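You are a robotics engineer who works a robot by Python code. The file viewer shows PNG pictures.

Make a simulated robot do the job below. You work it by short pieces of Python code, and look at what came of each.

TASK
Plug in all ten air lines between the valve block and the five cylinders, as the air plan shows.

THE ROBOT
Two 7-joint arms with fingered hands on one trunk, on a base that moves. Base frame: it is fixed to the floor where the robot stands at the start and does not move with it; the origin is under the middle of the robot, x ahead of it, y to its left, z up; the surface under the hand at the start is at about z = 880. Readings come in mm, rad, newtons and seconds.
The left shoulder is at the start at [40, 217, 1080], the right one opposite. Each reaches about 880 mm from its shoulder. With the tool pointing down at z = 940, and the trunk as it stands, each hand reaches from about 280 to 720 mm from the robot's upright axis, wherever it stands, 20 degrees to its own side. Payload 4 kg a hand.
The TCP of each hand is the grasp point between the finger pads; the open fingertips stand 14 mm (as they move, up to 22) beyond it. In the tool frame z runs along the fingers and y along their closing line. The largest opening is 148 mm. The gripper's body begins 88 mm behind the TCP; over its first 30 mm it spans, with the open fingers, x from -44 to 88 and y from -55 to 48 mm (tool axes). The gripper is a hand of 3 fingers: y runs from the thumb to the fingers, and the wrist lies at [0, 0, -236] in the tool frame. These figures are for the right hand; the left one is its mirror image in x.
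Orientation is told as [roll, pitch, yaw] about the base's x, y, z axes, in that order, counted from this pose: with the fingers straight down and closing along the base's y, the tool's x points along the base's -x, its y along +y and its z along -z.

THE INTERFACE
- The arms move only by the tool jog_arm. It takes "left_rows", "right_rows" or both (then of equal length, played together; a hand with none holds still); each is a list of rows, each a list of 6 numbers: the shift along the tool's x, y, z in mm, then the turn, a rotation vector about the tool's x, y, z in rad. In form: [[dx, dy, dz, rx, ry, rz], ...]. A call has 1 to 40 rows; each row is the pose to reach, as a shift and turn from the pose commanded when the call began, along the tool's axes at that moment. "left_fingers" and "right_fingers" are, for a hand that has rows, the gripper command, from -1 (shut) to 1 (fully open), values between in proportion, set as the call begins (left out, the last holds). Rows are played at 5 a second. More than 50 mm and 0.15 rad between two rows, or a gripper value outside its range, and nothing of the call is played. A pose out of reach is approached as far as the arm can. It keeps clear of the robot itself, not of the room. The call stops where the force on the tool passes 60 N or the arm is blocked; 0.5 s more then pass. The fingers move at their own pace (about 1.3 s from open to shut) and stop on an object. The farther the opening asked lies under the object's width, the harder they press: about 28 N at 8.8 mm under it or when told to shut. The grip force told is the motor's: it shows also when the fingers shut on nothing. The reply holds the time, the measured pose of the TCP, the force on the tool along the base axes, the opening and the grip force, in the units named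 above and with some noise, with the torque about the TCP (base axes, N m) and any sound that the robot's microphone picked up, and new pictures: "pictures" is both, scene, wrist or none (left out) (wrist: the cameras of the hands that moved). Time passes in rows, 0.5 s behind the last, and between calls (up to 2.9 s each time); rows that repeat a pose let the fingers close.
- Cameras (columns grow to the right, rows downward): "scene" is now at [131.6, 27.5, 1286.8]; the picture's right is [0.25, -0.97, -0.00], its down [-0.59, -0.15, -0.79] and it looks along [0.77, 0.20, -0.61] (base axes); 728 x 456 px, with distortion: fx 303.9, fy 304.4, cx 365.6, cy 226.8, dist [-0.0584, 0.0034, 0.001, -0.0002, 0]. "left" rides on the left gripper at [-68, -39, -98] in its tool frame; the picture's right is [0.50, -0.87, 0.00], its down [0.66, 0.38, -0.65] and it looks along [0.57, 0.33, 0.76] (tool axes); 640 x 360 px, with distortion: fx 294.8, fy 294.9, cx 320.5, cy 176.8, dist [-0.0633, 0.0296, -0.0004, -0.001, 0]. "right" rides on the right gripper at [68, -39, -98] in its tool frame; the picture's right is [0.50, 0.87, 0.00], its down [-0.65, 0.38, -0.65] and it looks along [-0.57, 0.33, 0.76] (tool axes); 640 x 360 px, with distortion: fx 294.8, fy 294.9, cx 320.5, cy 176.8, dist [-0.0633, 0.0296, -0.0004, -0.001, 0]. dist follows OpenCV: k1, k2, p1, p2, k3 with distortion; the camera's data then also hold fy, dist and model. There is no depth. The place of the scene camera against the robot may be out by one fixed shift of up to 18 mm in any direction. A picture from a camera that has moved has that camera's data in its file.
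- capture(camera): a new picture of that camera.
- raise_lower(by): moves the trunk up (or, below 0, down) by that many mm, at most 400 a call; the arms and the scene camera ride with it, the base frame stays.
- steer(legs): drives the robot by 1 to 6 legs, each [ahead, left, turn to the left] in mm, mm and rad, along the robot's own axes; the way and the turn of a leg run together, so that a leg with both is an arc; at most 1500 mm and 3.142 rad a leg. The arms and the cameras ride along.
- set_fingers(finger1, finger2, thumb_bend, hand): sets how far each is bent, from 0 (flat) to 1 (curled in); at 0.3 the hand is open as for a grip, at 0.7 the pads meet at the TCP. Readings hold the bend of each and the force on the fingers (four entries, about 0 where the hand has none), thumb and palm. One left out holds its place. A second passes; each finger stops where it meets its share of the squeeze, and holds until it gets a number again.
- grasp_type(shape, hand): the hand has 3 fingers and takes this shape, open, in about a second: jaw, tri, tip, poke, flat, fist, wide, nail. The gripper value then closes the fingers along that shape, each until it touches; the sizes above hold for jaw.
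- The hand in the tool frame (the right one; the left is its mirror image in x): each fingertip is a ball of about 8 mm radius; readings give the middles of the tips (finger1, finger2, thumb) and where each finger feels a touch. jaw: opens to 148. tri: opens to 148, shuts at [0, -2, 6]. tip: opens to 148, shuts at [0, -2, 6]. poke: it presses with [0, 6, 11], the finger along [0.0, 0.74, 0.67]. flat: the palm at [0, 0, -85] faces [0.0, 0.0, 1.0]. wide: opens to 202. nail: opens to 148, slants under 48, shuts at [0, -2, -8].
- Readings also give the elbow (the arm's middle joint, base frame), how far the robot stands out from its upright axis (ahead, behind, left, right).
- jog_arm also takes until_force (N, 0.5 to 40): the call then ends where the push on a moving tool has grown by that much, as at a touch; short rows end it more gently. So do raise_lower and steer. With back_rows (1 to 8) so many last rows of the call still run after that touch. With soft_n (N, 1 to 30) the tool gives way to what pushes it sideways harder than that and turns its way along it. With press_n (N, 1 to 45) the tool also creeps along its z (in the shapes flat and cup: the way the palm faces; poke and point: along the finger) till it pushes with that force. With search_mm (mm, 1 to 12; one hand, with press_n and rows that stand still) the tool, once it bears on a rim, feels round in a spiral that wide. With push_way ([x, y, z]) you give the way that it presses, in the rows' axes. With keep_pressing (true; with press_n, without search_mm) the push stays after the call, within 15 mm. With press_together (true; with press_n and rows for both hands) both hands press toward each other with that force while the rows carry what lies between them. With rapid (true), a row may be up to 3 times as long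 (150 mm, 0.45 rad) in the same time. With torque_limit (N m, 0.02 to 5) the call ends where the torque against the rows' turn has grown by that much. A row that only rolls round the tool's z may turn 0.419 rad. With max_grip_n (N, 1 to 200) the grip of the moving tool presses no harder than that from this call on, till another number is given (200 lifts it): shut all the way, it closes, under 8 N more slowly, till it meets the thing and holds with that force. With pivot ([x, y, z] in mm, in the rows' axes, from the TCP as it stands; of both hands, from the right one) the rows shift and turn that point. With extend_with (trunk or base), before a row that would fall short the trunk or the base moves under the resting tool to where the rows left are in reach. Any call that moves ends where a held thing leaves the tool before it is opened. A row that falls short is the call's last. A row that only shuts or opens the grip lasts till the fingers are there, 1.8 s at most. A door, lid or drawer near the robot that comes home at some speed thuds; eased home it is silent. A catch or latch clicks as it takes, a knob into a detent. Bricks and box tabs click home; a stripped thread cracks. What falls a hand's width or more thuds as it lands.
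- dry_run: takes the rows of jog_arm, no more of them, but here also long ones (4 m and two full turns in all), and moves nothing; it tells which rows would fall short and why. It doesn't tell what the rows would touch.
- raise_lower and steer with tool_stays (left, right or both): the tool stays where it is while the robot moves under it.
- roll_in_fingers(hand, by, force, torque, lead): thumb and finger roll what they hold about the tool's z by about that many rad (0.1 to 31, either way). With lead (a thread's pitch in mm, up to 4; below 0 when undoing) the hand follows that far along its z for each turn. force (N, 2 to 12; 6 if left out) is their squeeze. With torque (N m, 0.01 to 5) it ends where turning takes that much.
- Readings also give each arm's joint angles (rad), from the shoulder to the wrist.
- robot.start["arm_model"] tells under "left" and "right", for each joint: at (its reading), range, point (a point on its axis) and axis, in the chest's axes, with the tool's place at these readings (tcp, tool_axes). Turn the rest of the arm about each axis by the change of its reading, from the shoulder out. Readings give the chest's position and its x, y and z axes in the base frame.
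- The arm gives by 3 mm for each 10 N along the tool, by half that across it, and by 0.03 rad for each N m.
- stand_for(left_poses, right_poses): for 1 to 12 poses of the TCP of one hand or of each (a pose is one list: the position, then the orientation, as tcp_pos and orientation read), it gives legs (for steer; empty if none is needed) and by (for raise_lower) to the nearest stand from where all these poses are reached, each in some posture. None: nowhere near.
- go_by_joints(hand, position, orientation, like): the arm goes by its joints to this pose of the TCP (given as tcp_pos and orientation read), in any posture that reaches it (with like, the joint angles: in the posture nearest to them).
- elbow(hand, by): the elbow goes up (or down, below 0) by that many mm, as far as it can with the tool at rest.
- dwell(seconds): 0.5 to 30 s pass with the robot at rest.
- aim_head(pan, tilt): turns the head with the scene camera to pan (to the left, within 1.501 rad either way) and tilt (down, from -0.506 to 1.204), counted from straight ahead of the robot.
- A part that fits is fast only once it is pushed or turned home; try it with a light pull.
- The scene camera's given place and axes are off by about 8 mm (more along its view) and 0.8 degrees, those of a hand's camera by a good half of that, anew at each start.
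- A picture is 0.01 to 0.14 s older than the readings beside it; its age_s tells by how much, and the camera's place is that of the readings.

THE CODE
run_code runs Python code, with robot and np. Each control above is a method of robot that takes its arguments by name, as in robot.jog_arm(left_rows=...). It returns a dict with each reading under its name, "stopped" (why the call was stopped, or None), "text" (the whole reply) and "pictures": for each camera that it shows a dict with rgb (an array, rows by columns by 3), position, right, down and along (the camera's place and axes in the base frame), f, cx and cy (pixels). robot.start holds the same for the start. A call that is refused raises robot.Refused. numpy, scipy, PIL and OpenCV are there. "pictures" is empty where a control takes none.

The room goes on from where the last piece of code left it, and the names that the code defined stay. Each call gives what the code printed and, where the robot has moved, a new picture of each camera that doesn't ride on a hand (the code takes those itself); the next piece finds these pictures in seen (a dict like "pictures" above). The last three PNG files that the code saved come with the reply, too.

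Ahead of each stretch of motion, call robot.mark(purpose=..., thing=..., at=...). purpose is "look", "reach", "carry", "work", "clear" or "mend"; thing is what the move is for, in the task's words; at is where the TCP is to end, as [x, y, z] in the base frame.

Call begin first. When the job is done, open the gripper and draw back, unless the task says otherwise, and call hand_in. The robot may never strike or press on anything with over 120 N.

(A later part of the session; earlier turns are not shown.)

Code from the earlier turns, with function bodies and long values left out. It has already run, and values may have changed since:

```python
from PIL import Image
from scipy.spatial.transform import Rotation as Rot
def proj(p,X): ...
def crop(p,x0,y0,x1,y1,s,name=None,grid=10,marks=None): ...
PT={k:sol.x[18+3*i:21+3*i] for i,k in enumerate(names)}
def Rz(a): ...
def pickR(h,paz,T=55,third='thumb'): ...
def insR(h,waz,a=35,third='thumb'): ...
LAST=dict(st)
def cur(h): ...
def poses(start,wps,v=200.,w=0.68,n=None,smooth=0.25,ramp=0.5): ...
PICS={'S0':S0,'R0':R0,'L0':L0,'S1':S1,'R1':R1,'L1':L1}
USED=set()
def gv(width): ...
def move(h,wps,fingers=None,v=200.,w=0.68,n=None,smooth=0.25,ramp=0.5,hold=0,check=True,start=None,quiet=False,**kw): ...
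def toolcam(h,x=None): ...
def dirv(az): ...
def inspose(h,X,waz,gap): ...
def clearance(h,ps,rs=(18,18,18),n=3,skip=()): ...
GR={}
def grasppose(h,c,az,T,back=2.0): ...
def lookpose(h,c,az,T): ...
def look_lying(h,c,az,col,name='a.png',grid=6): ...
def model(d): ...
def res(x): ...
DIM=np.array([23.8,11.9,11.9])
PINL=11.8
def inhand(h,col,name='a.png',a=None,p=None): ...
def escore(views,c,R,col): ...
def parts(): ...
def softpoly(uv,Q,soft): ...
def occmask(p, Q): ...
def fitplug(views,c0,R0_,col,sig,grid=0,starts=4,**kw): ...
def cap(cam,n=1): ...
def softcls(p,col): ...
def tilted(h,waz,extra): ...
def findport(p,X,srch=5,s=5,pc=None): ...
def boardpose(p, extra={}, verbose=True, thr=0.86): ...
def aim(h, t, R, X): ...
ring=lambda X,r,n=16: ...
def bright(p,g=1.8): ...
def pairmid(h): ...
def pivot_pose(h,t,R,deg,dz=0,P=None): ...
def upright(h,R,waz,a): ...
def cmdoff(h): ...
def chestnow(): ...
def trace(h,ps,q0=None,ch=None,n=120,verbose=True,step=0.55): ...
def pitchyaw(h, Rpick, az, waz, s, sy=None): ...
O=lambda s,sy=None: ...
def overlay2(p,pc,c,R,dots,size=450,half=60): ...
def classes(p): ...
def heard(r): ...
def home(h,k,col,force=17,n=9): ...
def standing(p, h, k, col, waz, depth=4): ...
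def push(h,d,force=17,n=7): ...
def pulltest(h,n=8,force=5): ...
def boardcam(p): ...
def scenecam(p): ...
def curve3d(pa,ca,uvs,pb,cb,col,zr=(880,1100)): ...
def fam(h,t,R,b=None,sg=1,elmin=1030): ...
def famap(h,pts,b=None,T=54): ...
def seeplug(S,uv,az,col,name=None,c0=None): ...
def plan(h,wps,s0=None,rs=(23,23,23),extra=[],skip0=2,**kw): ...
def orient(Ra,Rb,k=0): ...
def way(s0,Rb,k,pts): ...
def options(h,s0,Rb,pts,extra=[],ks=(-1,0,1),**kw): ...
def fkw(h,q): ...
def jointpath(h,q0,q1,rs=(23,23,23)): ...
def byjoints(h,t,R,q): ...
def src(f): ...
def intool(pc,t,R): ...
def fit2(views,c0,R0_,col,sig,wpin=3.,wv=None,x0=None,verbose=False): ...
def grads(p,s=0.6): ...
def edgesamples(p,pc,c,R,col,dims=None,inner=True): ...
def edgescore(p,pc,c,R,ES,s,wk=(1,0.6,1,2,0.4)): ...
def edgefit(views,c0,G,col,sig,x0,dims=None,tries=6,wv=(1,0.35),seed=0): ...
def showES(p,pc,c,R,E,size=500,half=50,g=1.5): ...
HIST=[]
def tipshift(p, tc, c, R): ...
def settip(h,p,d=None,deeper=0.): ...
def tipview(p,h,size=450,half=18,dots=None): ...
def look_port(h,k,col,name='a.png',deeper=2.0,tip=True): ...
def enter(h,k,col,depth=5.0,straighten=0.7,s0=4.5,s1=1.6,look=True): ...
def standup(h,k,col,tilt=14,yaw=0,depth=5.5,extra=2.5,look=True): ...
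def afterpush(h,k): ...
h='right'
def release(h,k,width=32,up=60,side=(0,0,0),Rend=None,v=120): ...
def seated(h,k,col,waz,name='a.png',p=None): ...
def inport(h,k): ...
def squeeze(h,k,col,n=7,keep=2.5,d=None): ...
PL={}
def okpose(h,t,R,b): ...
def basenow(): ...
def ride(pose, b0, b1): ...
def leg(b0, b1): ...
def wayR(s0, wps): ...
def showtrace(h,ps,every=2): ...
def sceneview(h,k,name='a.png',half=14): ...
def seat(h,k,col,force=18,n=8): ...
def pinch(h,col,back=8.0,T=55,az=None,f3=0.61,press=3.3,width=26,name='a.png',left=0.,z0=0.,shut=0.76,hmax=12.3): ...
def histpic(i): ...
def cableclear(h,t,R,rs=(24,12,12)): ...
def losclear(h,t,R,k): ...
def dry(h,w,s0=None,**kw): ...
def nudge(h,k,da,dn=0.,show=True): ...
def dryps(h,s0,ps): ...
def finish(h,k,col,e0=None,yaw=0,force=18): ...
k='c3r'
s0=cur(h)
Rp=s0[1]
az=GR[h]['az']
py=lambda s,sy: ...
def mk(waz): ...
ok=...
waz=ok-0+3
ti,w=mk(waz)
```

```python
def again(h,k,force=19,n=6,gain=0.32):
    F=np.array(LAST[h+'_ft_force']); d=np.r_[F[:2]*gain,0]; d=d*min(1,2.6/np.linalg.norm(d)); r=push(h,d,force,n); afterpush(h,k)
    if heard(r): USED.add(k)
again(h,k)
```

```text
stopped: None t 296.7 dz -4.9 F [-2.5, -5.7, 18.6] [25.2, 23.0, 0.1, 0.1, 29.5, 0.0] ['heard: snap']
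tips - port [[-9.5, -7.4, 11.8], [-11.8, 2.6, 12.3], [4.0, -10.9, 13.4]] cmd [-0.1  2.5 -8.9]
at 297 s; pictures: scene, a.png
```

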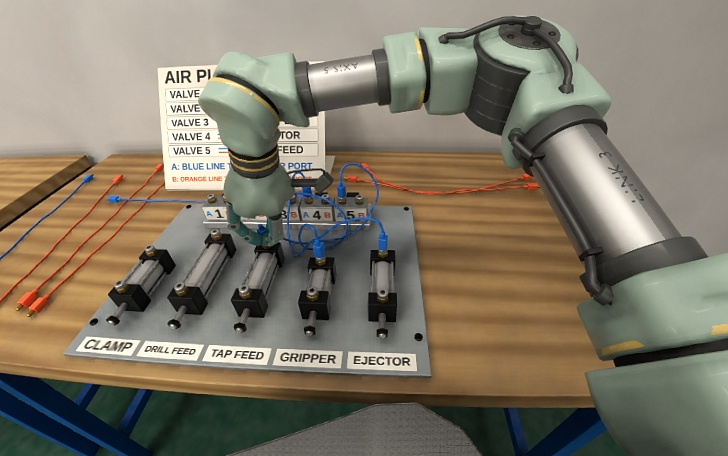

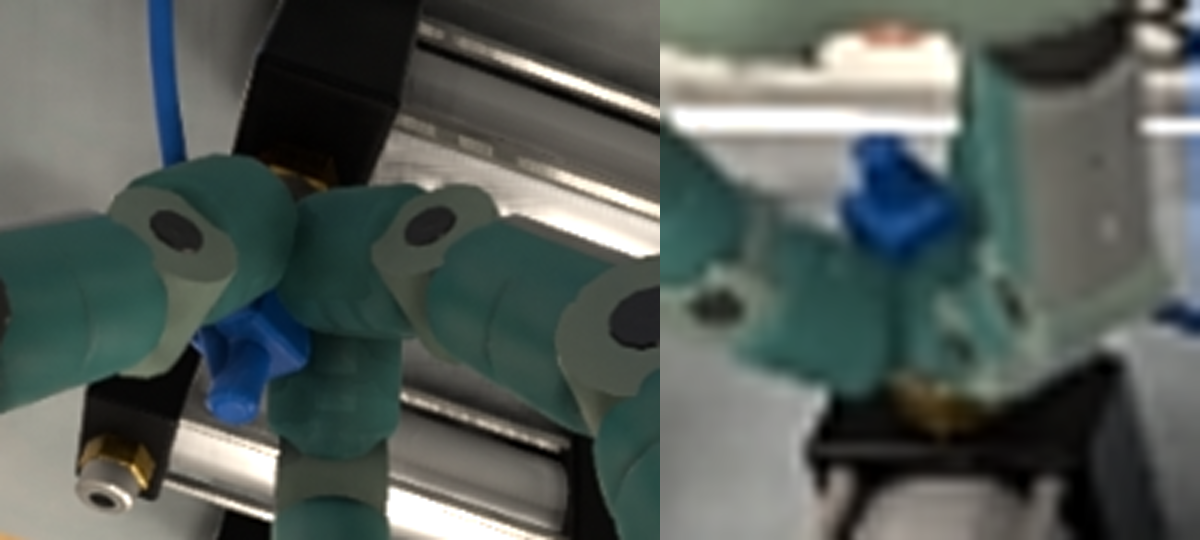

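```python
robot.mark(purpose='clear',thing='blue air line in the rear port of the tap feed',at=[605,145,1045])
r=release(h,k,width=30,up=85,side=(-12,-14,0)); seated(h,k,'blue',-140)
S=cap('scene',8); crop(bright(S,1.25),230,140,430,280,6,'b.png',grid=20)
```

```text
stopped: None t 299.0 F [1.1, -0.3, -0.5] [0.1, 0.1, 0.0, 0.1, 0.1, 0.0] []
gap under the plug [ 0.1 -0.2  0.3] {'x': [-0.34, 0.24, 0.01, -0.07, -0.02, 0.01], 'n': '', 'rms': 105.8}
at 299 s; pictures: scene, a.png, b.png
```

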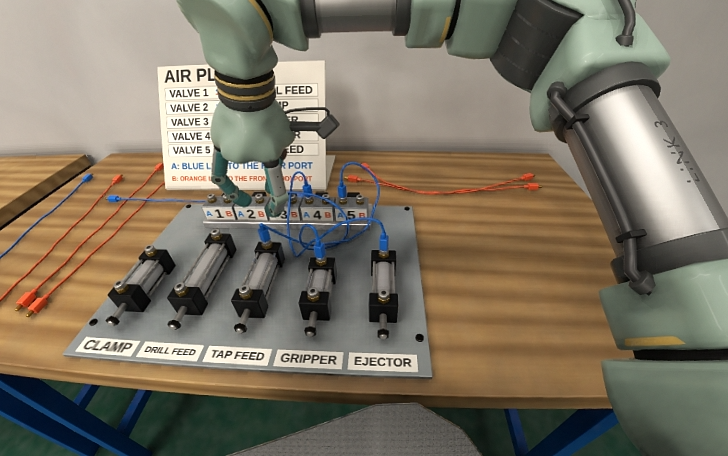

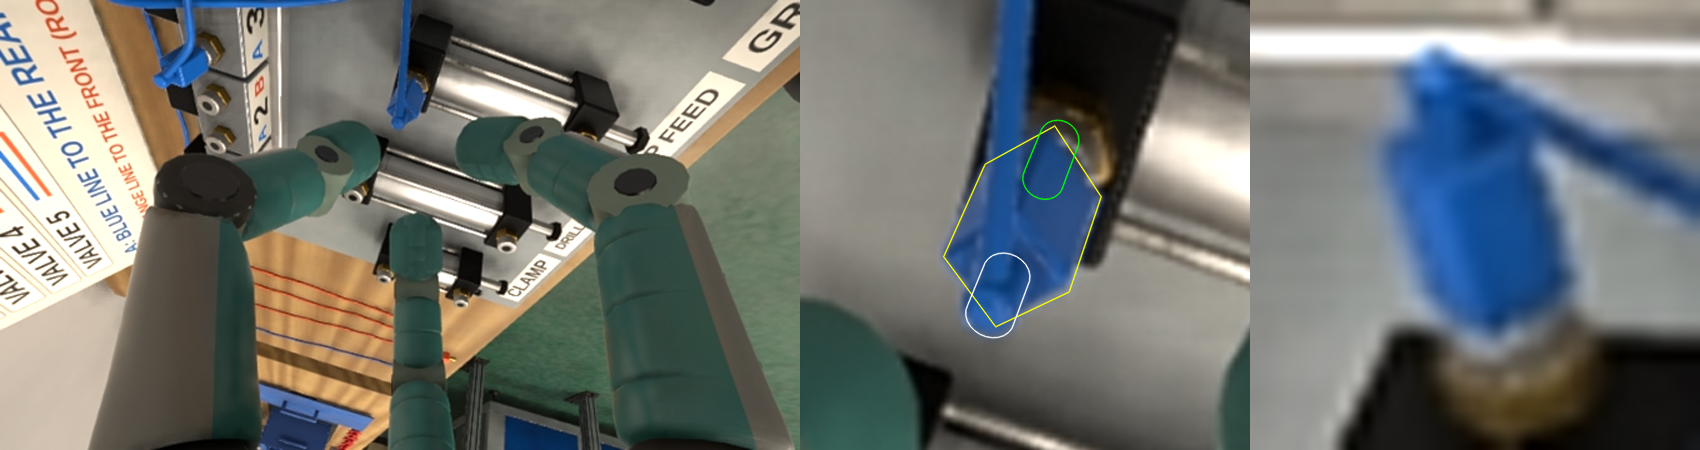

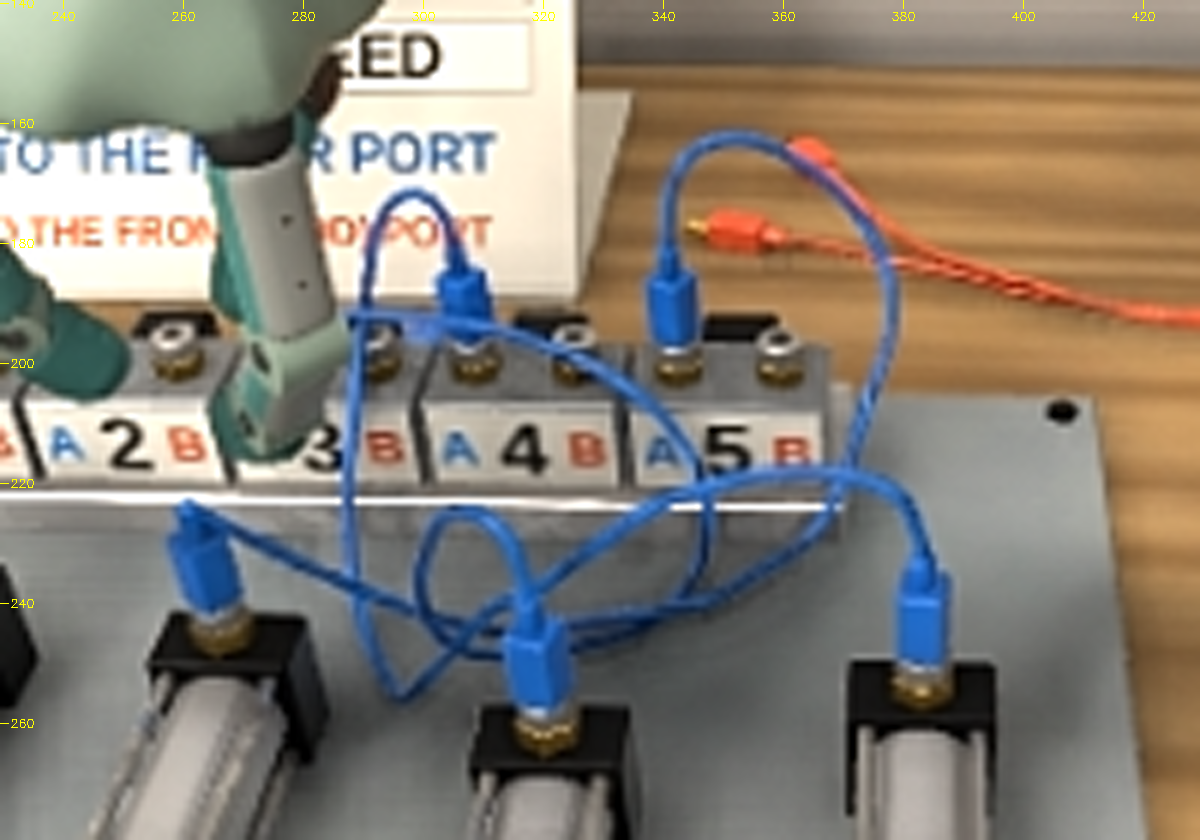

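```python
c2,az2=PL['O1l']; print(seeplug(PICS['S20'],(365,167),26,'orange'),c2,az2); T=54; tl,Rl=lookpose(h,c2,az2,T); s0=cur(h)
pts=[((680,40,1090),0.2),((790,-70,1085),0.55),((910,-50,985),0.92),(tl,1.0)]
options(h,s0,Rl,pts,extra=[grasppose(h,c2,az2,T,8)],w=0.72); w=way(s0,Rl,0,pts); ps=plan(h,w,extra=[grasppose(h,c2,az2,T,8)],w=0.72); print(clearance(h,ps[2:]+[grasppose(h,c2,az2,T,8)],(23,23,23),5))
for waz in (-60,-70,-80,-90,-100):
    print(waz,fam(h,PT['c5f']+[0,0,36]+5*dirv(waz),insR(h,waz,36,'f1'))[0].round(2),fam(h,PT['c5f']+[0,0,20],insR(h,waz,14,'f1'))[0].round(2),clearance(h,[(PT['c5f']+[0,0,25]+5*dirv(waz),insR(h,waz,36,'f1'))],(24,12,12),2,skip=('port c5f','cyl5')))
```

```text
plug [978.3 -13.3 885.5] az 28.0 34.0
(array([978.30895948, -13.3001939 , 885.48805856]), 28.017031393684874) [978.45062754 -13.72928672 885.48360747] 26.205556339426998
k 0 twist -2.9 rows 24 cost 0.65 end [ 1.7  0.5 -2.   1.  -1.9  0.5 -1.7] elbow [ 571. -249. 1097.] min margin 0.47 (j3) elbow z options 953..1147
k 1 twist 3.4 rows 27 no continuous way; breaks at 19
rows 24 [(0.6, 'table', 'th', 22), (47.9, 'plan', 'camera', 22), (61.2, 'board', 'palm', 22)]
cost 0.65 end [ 1.7  0.5 -2.   1.  -1.9  0.5 -1.7] elbow [ 571. -249. 1097.] min margin 0.47 (j3) elbow z options 953..1147
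every row is in reach
[(0.6, 'table', 'th', 22), (47.9, 'plan', 'camera', 22), (61.2, 'board', 'palm', 22), (64.5, 'valves', 'palm', 20), (76.1, 'plug c4r', 'f1', 0)]
-60 0.41 0.34 [(31.9, 'rod5', 'f1', 0), (47.2, 'plug c5r', 'camera', 0)]
-70 0.32 0.3 [(30.7, 'rod5', 'f1', 0), (47.4, 'plug c5r', 'th', 0)]
-80 0.23 0.27 [(29.6, 'rod5', 'f1', 0), (47.1, 'plug c5r', 'th', 0)]
-90 0.14 0.23 [(28.5, 'rod5', 'f1', 0), (47.7, 'plug c5r', 'th', 0)]
-100 0.06 0.2 [(27.5, 'rod5', 'f1', 0), (49.6, 'plug c5r', 'th', 0)]
at 299 s; pictures: scene
```

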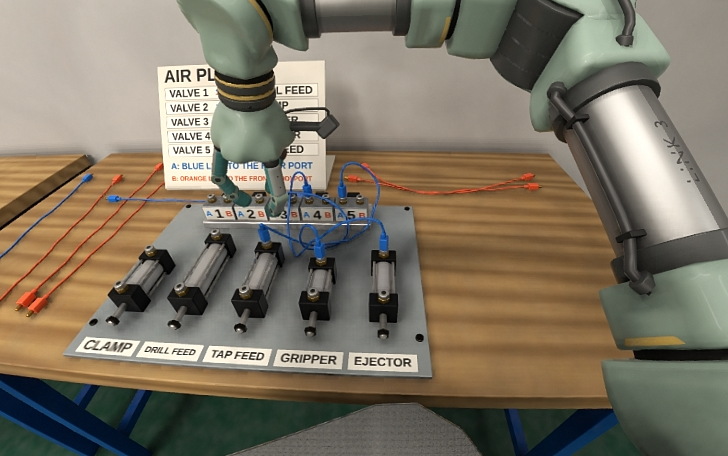

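```python
robot.mark(purpose='reach',thing='left plug of the far orange air line on the right',at=tl.round().tolist())
r=move(h,w,fingers=gv(28),w=0.72,quiet=True); print(r['stopped'],r['right_joint angles'],r['right_elbow']); look_lying(h,c2,27,'orange',grid=8)
S=cap('scene',10); crop(bright(S,1.15),380,165,550,205,9,'b.png',grid=20)
```

```text
None [1.726, 0.6, -1.981, 1.136, -2.025, 0.559, -1.531] [564.7, -276.0, 1117.6]
plug [982.  -14.6 885.8] az 28.9 {'x': [2.75, -2.37, 0.35, 0.0, -0.0, 0.03], 'n': '', 'rms': 219.5}
at 305 s; pictures: scene, a.png, b.png
```

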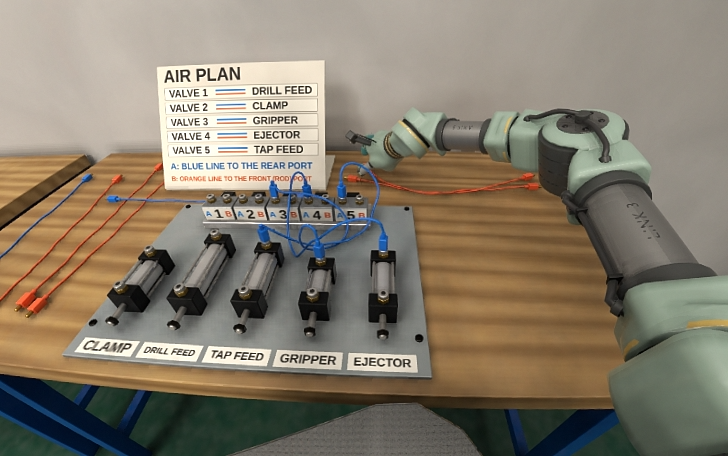

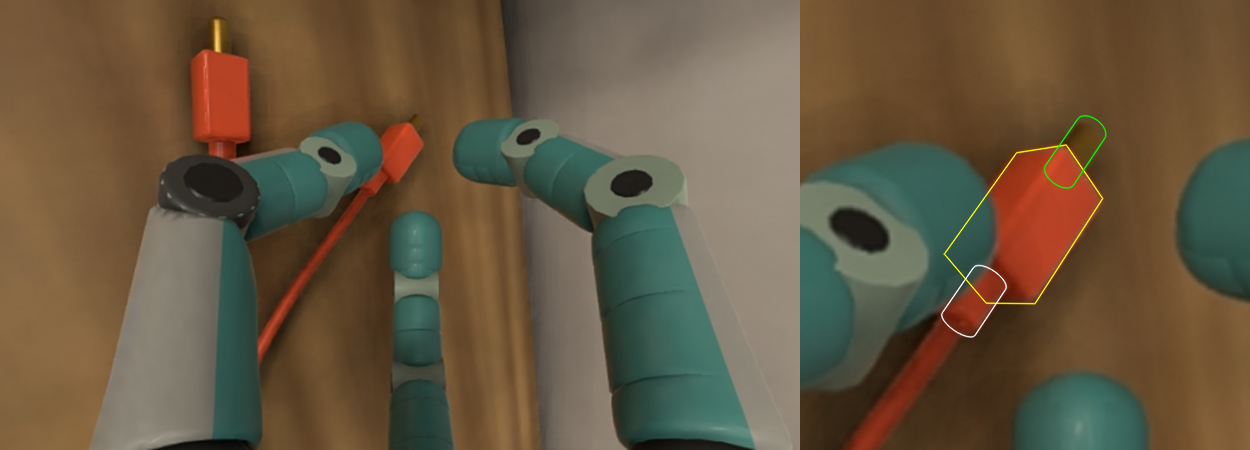

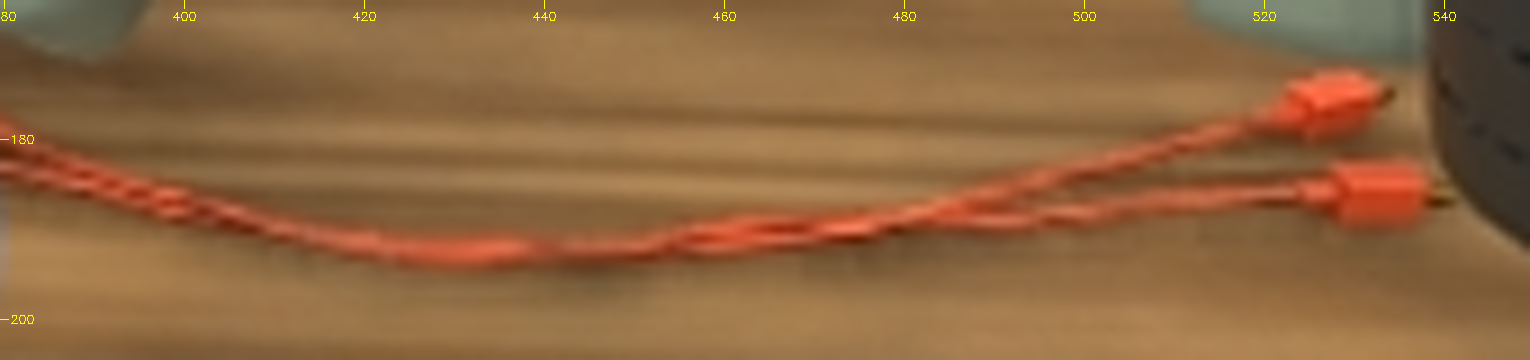

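```python
robot.mark(purpose='reach',thing='left plug of the far orange air line on the right',at=grasppose(h,GR[h]['c'],GR[h]['az'],54,8)[0].round().tolist())
_=pinch(h,'orange',back=8,T=54,width=24,press=4.0)
k='c5f'; s0=cur(h); Rp=s0[1]; az=GR[h]['az']
for wz in (-75,-100,-120):
    py=lambda s,sy:pitchyaw(h,Rp,az,wz,s,sy)
    for s in (0.5,0.75,1):
        w1=wayR(s0,[(s0[0]+[-8,-4,35],Rp),((915,-85,1060),py(0.3*s,0.2)),((850,-190,1210),py(0.7*s,0.6)),((790,-290,1310),py(s,1))]); print(wz,s,end=' '); trace(h,poses(s0,w1))
```

```text
down None F [0.0, 0.8, 5.5] [0.1, 1.0, 0.0, 0.0, 4.5, 0.1] tip heights [9.5 9.9] [None, [-24.0, 9.4, 10.9], [-5.4, -19.6, 14.0]]
shut F [-0.9, 0.4, 1.3] [0.1, 7.5, 0.1, 0.1, 9.4, 0.1] [[21.4, 12.0, 5.8], [-12.0, 10.9, 6.4], [-0.5, -9.6, 7.1]]
pinch in plug frame [-5.5 -0.6  0.4] turn [-0.06  0.02 -0.02] third [10.5  2.  25.5] pair gap 23.5 pin [ 7.9  8.7 31. ]  222.9
-75 0.5 no solution at 11 D 658
-75 0.75 no solution at 8 D 647
-75 1 no solution at 7 D 659
-100 0.5 no solution at 11 D 650
-100 0.75 no solution at 9 D 656
-100 1 no solution at 7 D 647
-120 0.5 no solution at 11 D 650
-120 0.75 no solution at 10 D 657
-120 1 no solution at 8 D 653
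at 308 s; pictures: scene, a.png
```

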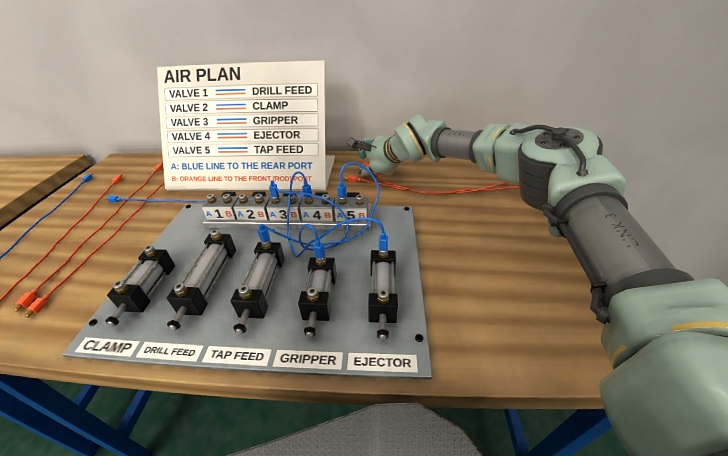

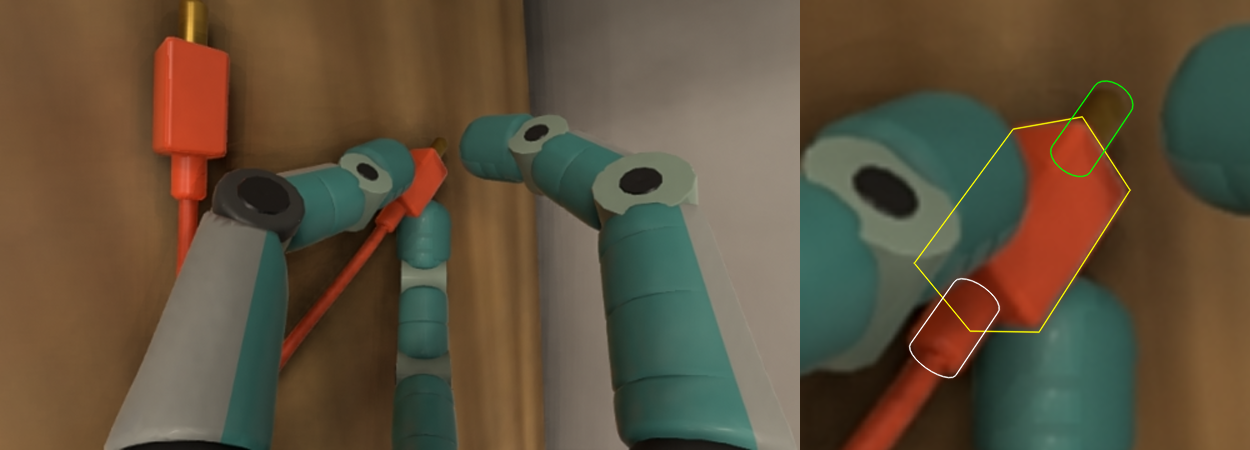

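```python
Ra=Rz(np.radians(-25))@Rp
w1=wayR(s0,[(s0[0]+[-6,-4,35],Rp),((935,-90,1070),Rz(np.radians(-8))@Rp),((890,-215,1225),Ra)]); ps=plan(h,w1,rs=(24,12,12),skip0=3)
robot.mark(purpose='carry',thing='orange air line, off the other one and on to the front port of the ejector',at=[890,-215,1225])
r=move(h,w1,v=200); _=inhand(h,'orange'); S=cap('scene',6); crop(bright(S,1.15),330,0,570,230,4,'b.png',grid=20)
```

```text
rows 13 [(97.5, 'table', 'f2', 0), (109.9, 'plan', 'camera', 0), (113.3, 'valves', 'th', 0)]
cost 0.16 end [ 2.5  0.7 -2.3  1.2 -1.8  1.1 -1.8] elbow [ 460. -353. 1292.] min margin 0.27 (j3) elbow z options 1166..1316
every row is in reach
stopped: None | t 311.2 | chest [117.1, 8.9, 1078.2]
tcp_pos [888.1, -213.4, 1226.6]; orientation [0.606, 0.775, -2.291]; ft_force [0.2, 0.3, -0.9]; wrist_torque [0.01, -0.01, 0.04]; grip_width 16.0; gripper_force 7.1; bend [0.61, 0.66, 0.69]; finger forces [0.0, 7.3, 0.0, 0.0, 7.2, 0.1]; fingertips [[21.1, 12.0, 6.4], [-12.8, 10.2, 6.4], [-0.5, -9.6, 7.1]]; joint angles [2.426, 0.782, -2.131, 1.227, -1.925, 1.232, -1.803]; elbow [463.0, -363.2, 1275.7]
  * right_touch: [-, [-10.0, 4.7, 6.2], [-2.1, -6.2, 6.2]]
  * right joints allow a turn about the tool's z of: [5.236, -1.222]
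pinch in plug frame [-6.1 -0.6  0.5] turn [-0.03 -0.01 -0.05] third [11.3  3.3 24.8] pair gap 23.3 pin [ 8.   9.8 30.9]  220.8
at 311 s; pictures: scene, a.png, b.png
```

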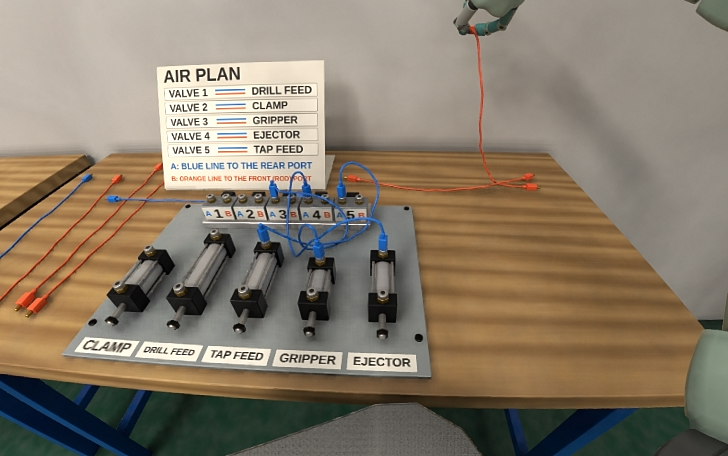

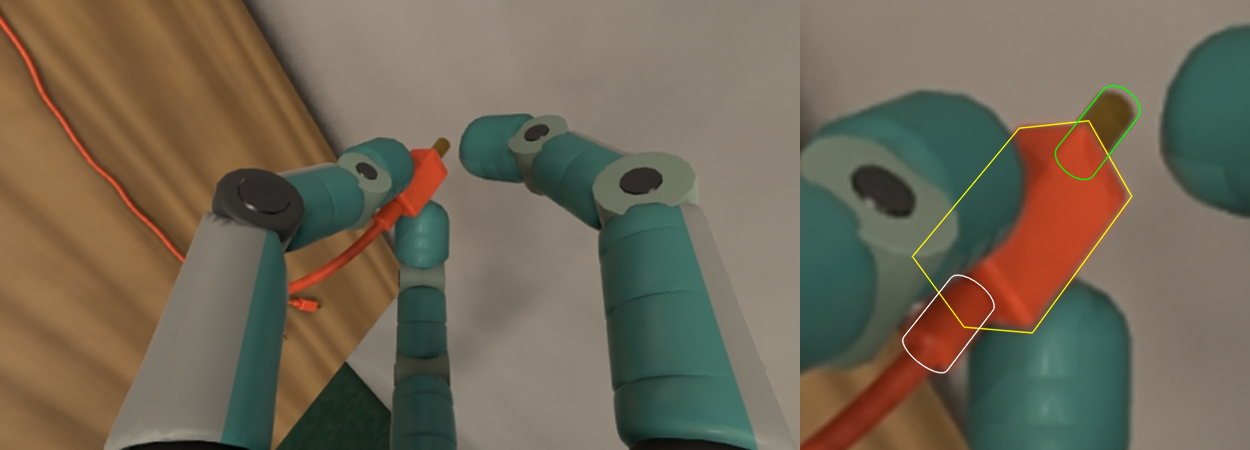

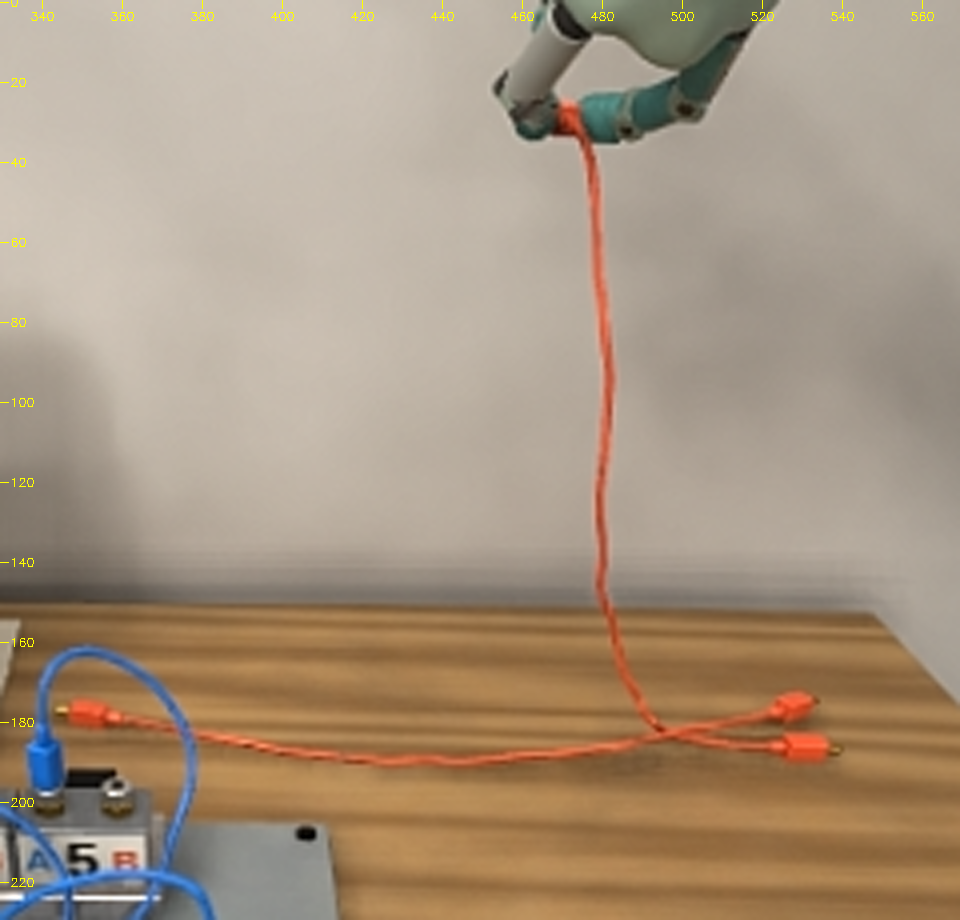

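```python
s0=cur(h); Rb=pickR(h,-12,78,'f1')
w1=wayR(s0,[((903,-290,1320),pickR(h,-5,68,'f1')),((915,-325,1392),Rb)]); ps=plan(h,w1,rs=(24,12,12),v=130)
robot.mark(purpose='carry',thing='orange air line, off the other one and on to the front port of the ejector',at=[915,-325,1392])
r=move(h,w1,v=130); _=inhand(h,'orange'); S=cap('scene',6); crop(bright(S,1.15),330,0,570,230,4,'b.png',grid=20)
```

```text
rows 11 [(325.8, 'plan', 'th', 0), (362.2, 'valves', 'th', 0), (362.9, 'table', 'th', 0)]
cost 0.04 end [ 2.5  0.7 -2.3  0.9 -2.1  1.  -1.6] elbow [ 451. -343. 1310.] min margin 0.31 (j3) elbow z options 1238..1331
every row is in reach
stopped: None | t 313.7 | chest [115.0, 10.3, 1079.0]
tcp_pos [915.0, -325.6, 1392.4]; orientation [1.169, 1.012, -2.128]; ft_force [1.2, 0.3, -1.0]; wrist_torque [0.02, -0.02, -0.01]; grip_width 16.0; gripper_force 6.8; bend [0.61, 0.66, 0.69]; finger forces [0.0, 7.3, 0.1, 0.1, 7.3, 0.0]; fingertips [[21.1, 12.0, 6.4], [-12.8, 10.2, 6.4], [-0.5, -9.6, 7.1]]; joint angles [2.515, 0.721, -2.166, 0.932, -2.164, 1.054, -1.663]; elbow [451.1, -350.5, 1305.1]
  * right_touch: [-, [-9.8, 5.1, 6.3], [-3.2, -6.3, 6.1]]
  * right joints allow a turn about the tool's z of: [5.061, -1.396]
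pinch in plug frame [-6.1 -0.7  0.5] turn [-0.02 -0.02 -0.06] third [11.5  3.6 24.6] pair gap 23.3 pin [ 8.1 10.  30.8]  222.3
at 317 s; pictures: scene, a.png, b.png
```

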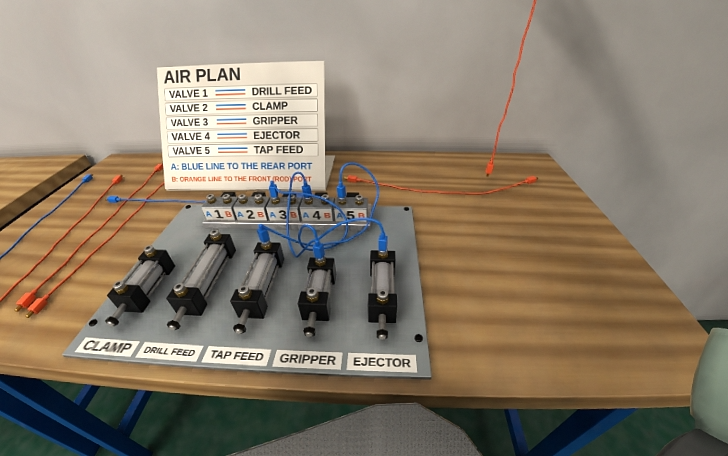

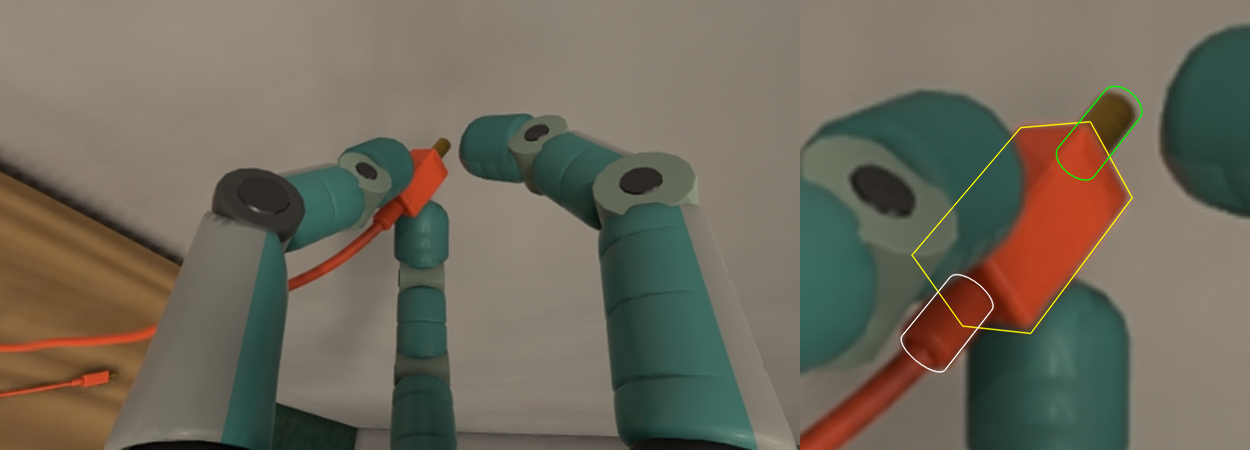

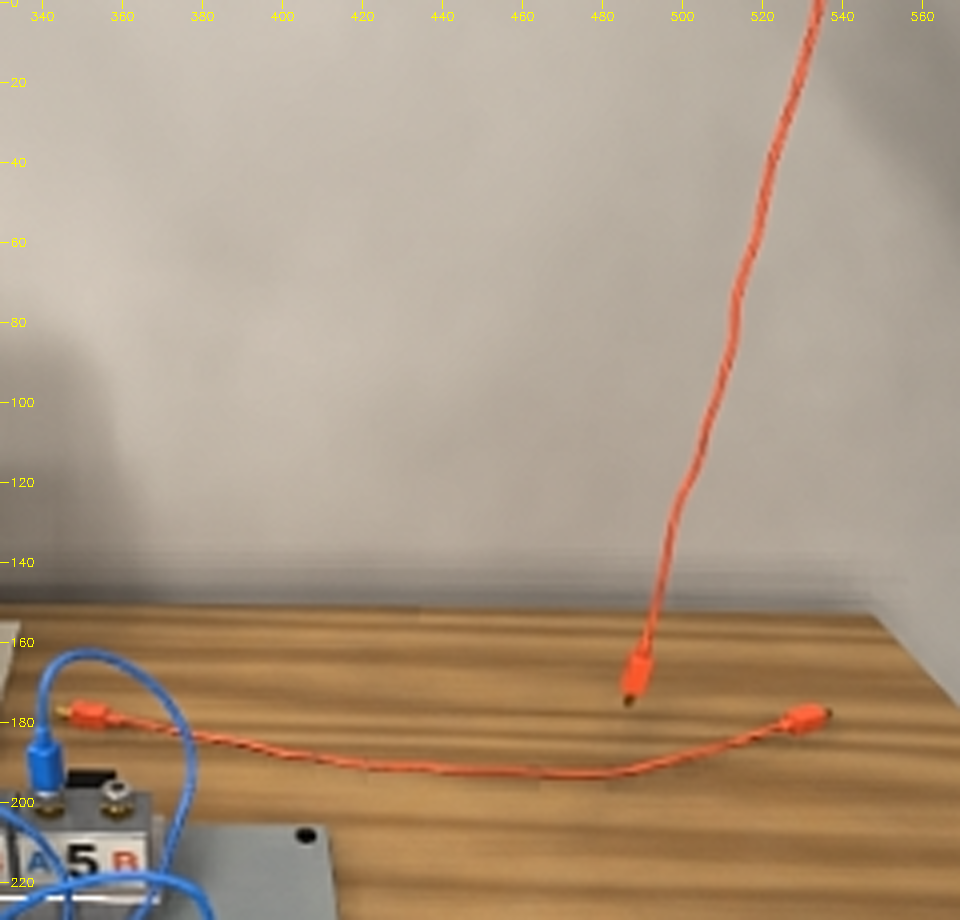

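```python
s0=cur(h); waz=-70; ti,Ri=inspose(h,PT[k],waz,11)
Rof=lambda a,T:pickR(h,a,T,'f1')
w2=wayR(s0,[((785,-310,1388),Rof(-22,74)),((738,-280,1345),Rof(-32,62)),((685,-215,1260),Rof(-48,30)),((615,-130,1155),Rof(-62,-10)),((535,-50,1050),Ri),(ti+[2,-2,20],Ri),(ti,Ri)])
ps=plan(h,w2,rs=(24,12,12),v=150,w=0.7,extra=[(ti-[0,0,15],Ri),(PT[k]+[0,0,20],insR(h,waz,14,'f1'))]); showtrace(h,ps,4); print(Rot.from_matrix(Rof(-70,-36)@Ri.T).magnitude())
```

```text
rows 27 [(6.4, 'port c5f', 'f1', 26), (13.9, 'cyl5', 'f1', 26), (33.1, 'rod5', 'f1', 26)]
cost 1.15 end [ 2.4  0.7 -2.3  2.2 -1.2  1.1  0.2] elbow [ 471. -331. 1294.] min margin 0.17 (j1) elbow z options 1002..1344
every row is in reach
cost 0.91 end [ 2.2  1.1 -2.   2.2 -1.2  1.1  0.1] elbow [ 459. -434. 1188.] min margin 0.17 (j1) elbow z options 922..1263
0 [ 911. -326. 1392.] [ 2.49  0.72 -2.13  0.92 -2.19  1.07 -1.67] [ 454. -347. 1302.]
4 [ 808. -311. 1386.] [ 2.73  0.79 -2.21  1.38 -2.46  1.53 -1.51] [ 401. -384. 1323.]
8 [ 727. -265. 1326.] [ 2.77  0.64 -2.25  1.44 -2.38  2.07 -1.5 ] [ 390. -345. 1358.]
12 [ 679. -208. 1252.] [ 2.71  0.52 -2.34  1.28 -2.    2.28 -1.41] [ 406. -301. 1368.]
16 [ 628. -146. 1175.] [ 2.63  0.65 -2.27  1.4  -1.54  2.16 -0.99] [ 428. -337. 1334.]
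20 [ 570.  -85. 1096.] [ 2.5   0.91 -2.14  1.8  -1.18  1.64 -0.41] [ 439. -405. 1266.]
24 [ 517.  -36. 1007.] [ 2.28  1.06 -2.05  2.17 -1.15  1.13 -0.01] [ 453. -435. 1200.]
0.06489607811935962
at 318 s; pictures: scene
```

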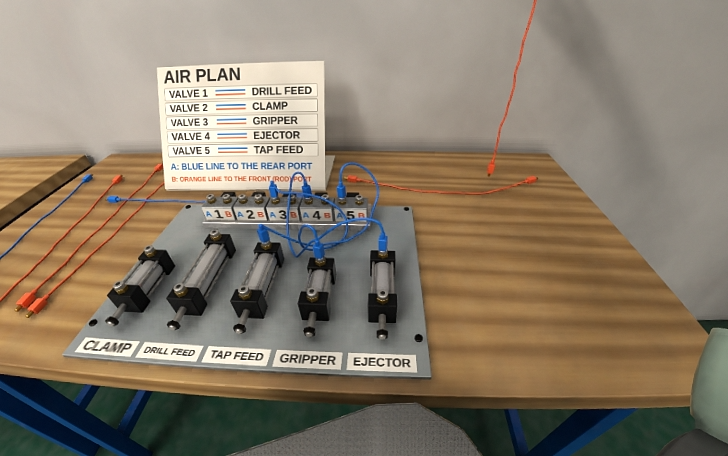

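```python
waz=-80; ti,Ri=inspose(h,PT[k],waz,11)
w2=wayR(s0,[((825,-292,1388),Rof(-22,74)),((780,-258,1342),Rof(-34,62)),((715,-185,1255),Rof(-55,30)),((630,-100,1150),Rof(-72,-10)),((540,-35,1055),Ri),(ti+[3,0,20],Ri),(ti,Ri)])
ps=plan(h,w2,rs=(24,12,12),v=150,w=0.7,extra=[(ti-[0,0,15],Ri),(PT[k]+[0,0,20],insR(h,waz,14,'f1'))])
robot.mark(purpose='carry',thing='orange air line, to the front port of the ejector',at=ti.round().tolist())
r=move(h,w2,v=150,w=0.7); _=look_port(h,k,'orange',deeper=1.0)
```

```text
rows 26 [(6.9, 'port c5f', 'th', 25), (13.9, 'cyl5', 'f1', 25), (32.0, 'rod5', 'f1', 25)]
cost 1.26 end [ 2.5  0.7 -2.3  2.2 -1.3  1.1  0.5] elbow [ 467. -334. 1296.] min margin 0.17 (j3) elbow z options 1003..1346
every row is in reach
stopped: None | t 324.0 | chest [117.1, 9.2, 1077.5]
tcp_pos [504.2, -29.4, 988.8]; orientation [-0.412, -0.521, 2.379]; ft_force [0.6, -0.1, 0.7]; wrist_torque [0.0, 0.0, -0.01]; grip_width 16.0; gripper_force 6.5; bend [0.61, 0.66, 0.69]; finger forces [0.0, 6.8, 0.1, 0.1, 7.0, 0.0]; fingertips [[21.1, 12.0, 6.4], [-12.8, 10.2, 6.4], [-0.5, -9.6, 7.1]]; joint angles [1.693, 1.126, -1.318, 2.339, -1.581, 1.349, 0.452]; elbow [472.6, -443.2, 1110.6]
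  * right_touch: [-, [-10.6, 4.5, 6.5], [-3.1, -6.5, 6.3]]
  * right joints allow a turn about the tool's z of: [2.443, -3.316]
pinch in plug frame [-6.9 -0.6  1.4] turn [ 0.03 -0.08 -0.08] third [11.9  5.4 24.2] pair gap 23.3 pin [ 8.7 11.3 30.9]  201.3
ports {'c3f': [-0.1, -0.1], 'c4f': [0.0, 0.1]} shift [0.5 0.2 0.3] [ 0.0004 -0.0001 -0.0009]
tip (0.0, -0.4, [-0.1]) pin - port [-4.2  0.7  9.7] axis [-0.019 -0.061 -0.998] tilt 37.0 port seen False
at 324 s; pictures: scene, a.png
```

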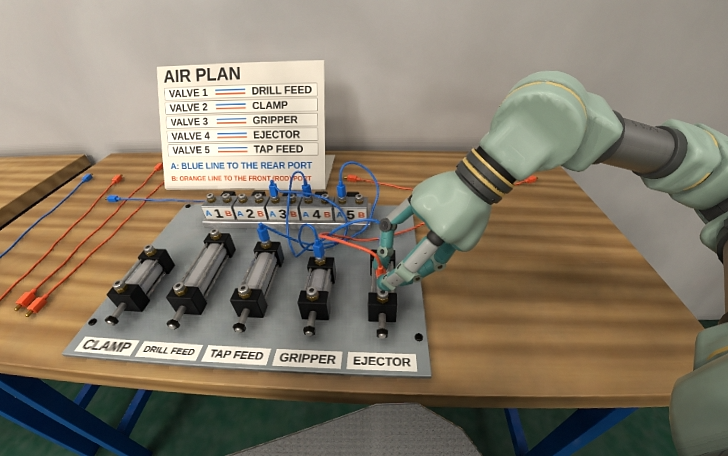

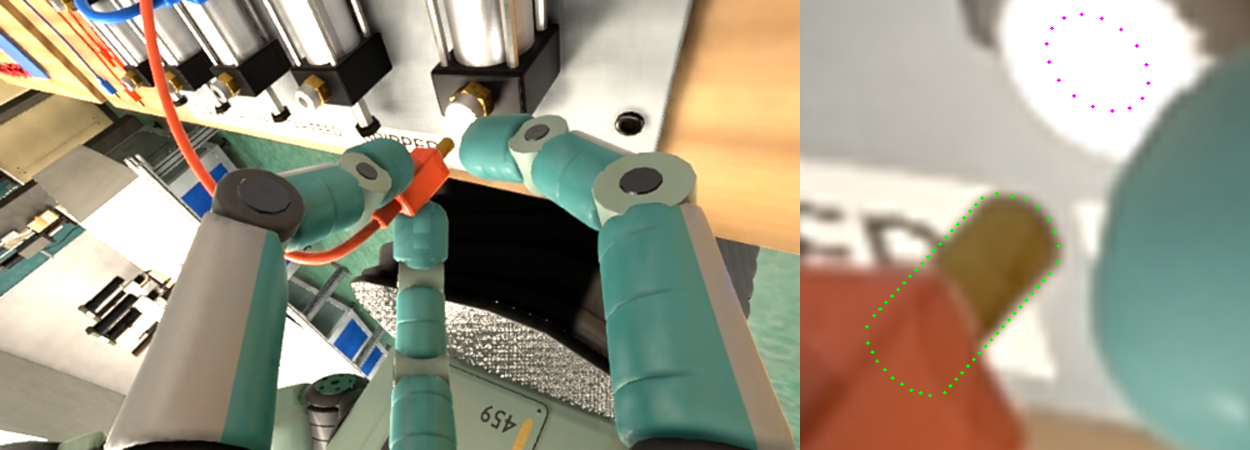

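```python
p=GR[h]['ph']; t,R=GR[h]['pose']; tc=toolcam(h)
a=crop(p,340,60,400,130,9,grid=10,marks=proj(tc,(np.vstack([ring(PT[k],7.3,12),ring(PT[k],3.3,8)])-t)@R))
S=cap('scene',6); Image.fromarray(np.hstack([a,crop(bright(S,1.25),300,200,440,305,6,grid=20)])).save('a.png')
```

```text
at 324 s; pictures: a.png
```

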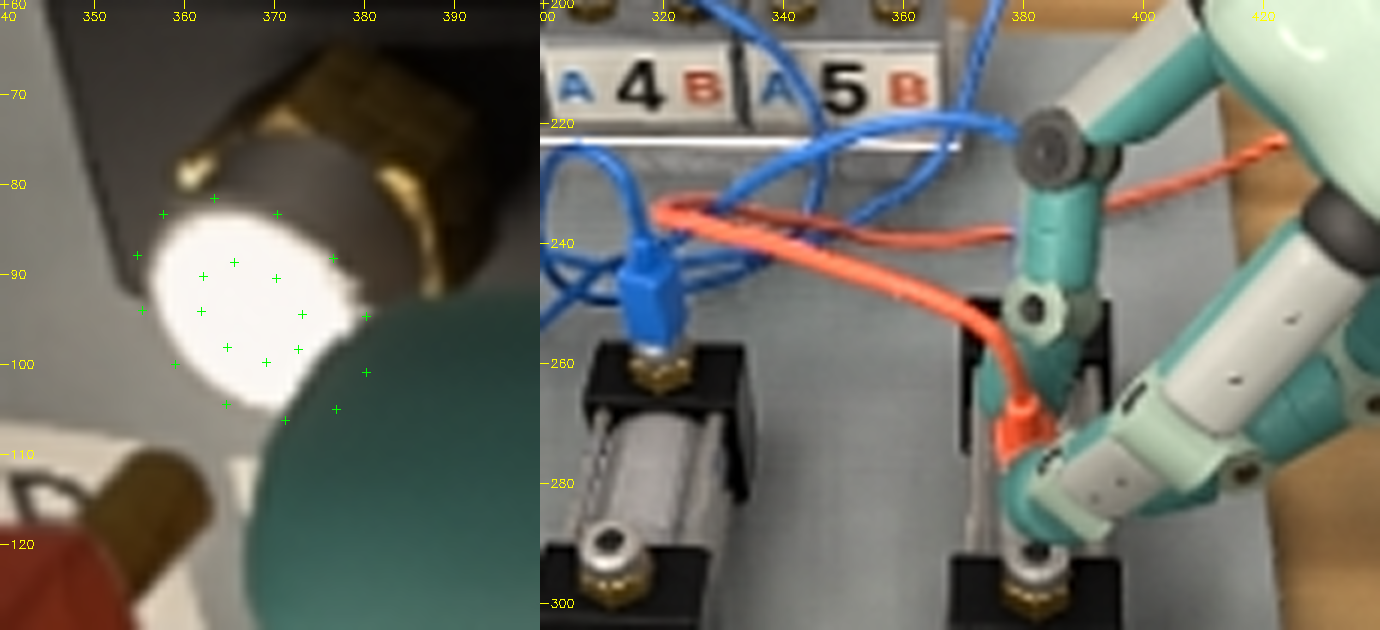

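```python
robot.mark(purpose='work',thing='orange air line, plug into the front port of the ejector',at=[506,-30,968])
_=enter(h,k,'orange'); inport(h,k)
```

```text
rows 12 stopped:  F [0.2, -0.1, 1.9] [0.1, 6.9, 0.0, 0.1, 6.8, 0.0] []
pinch in plug frame [-6.  -0.8  0. ] turn [ 0.03 -0.02 -0.16] third [11.5  5.8 24.3] pair gap 22.1 pin [ 6.4 11.8 30.1]  148.7
ports {'c2f': [0.0, -0.1], 'c3f': [-0.0, 0.0]} shift [ 0.4  0.  -0.1] [-0.0004 -0.     -0.0008]
pin - port [-1.2  1.9 -2.8] axis [-0.094  0.034 -0.995] tilt 40.0 port seen False
in the port: [ 0.3  0.2 -1.1] moved along the view -2.8
at 327 s; pictures: scene, a.png
```

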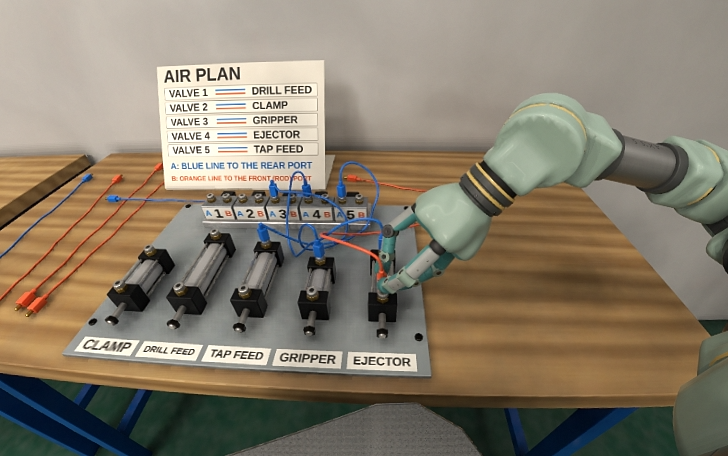

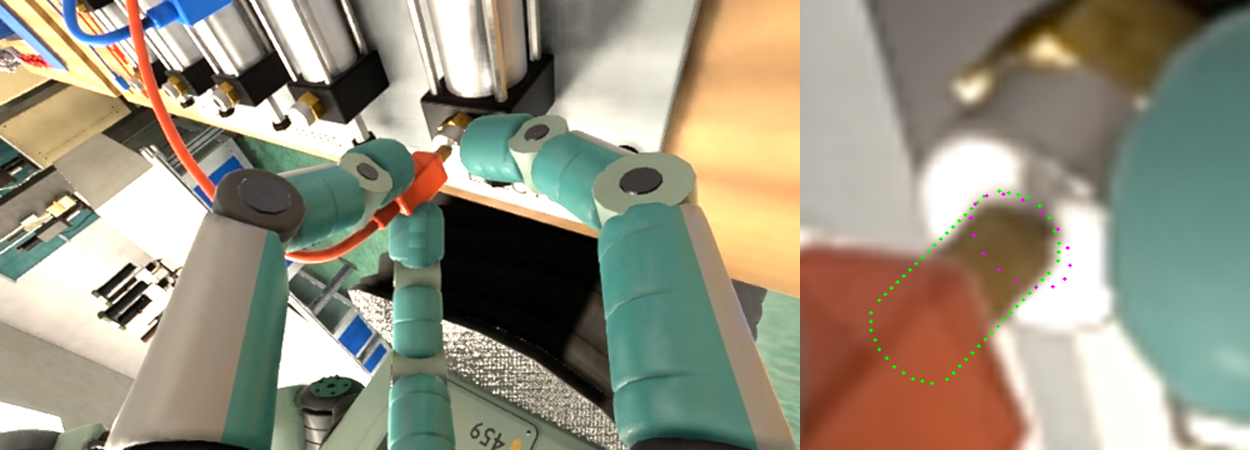

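```python
p=GR[h]['ph']; t,R=GR[h]['pose']; q=histpic(-2)
a=crop(p,335,95,375,135,14,grid=10); b=crop(p,335,95,375,135,14,grid=10,marks=proj(tc,(np.vstack([ring(PT[k],6.8,12),ring(PT[k],3.3,8)])-t)@R)); c_=crop(q,335,95,375,135,14,grid=10)
Image.fromarray(np.hstack([a,b,c_])).save('a.png')
hh,kk,cc,pp,H0=HIST[-2]; c0_,R0h=H0; print('with the old in-hand pose',(t+R@(c0_+R0h[:,0]*(DIM[0]/2+PINL))-PT[k]).round(1),cmdoff(h).round(1),LAST['right_fingertips'],LAST['right_wrist_torque'])
```

```text
with the old in-hand pose [ 1.6  0.1 -3.2] [-0.7 -1.  -0.6] [[21.1, 12.0, 6.4], [-13.2, 8.4, 6.0], [-0.5, -9.6, 7.1]] [0.06, 0.05, 0.02]
at 327 s; pictures: scene, a.png
```

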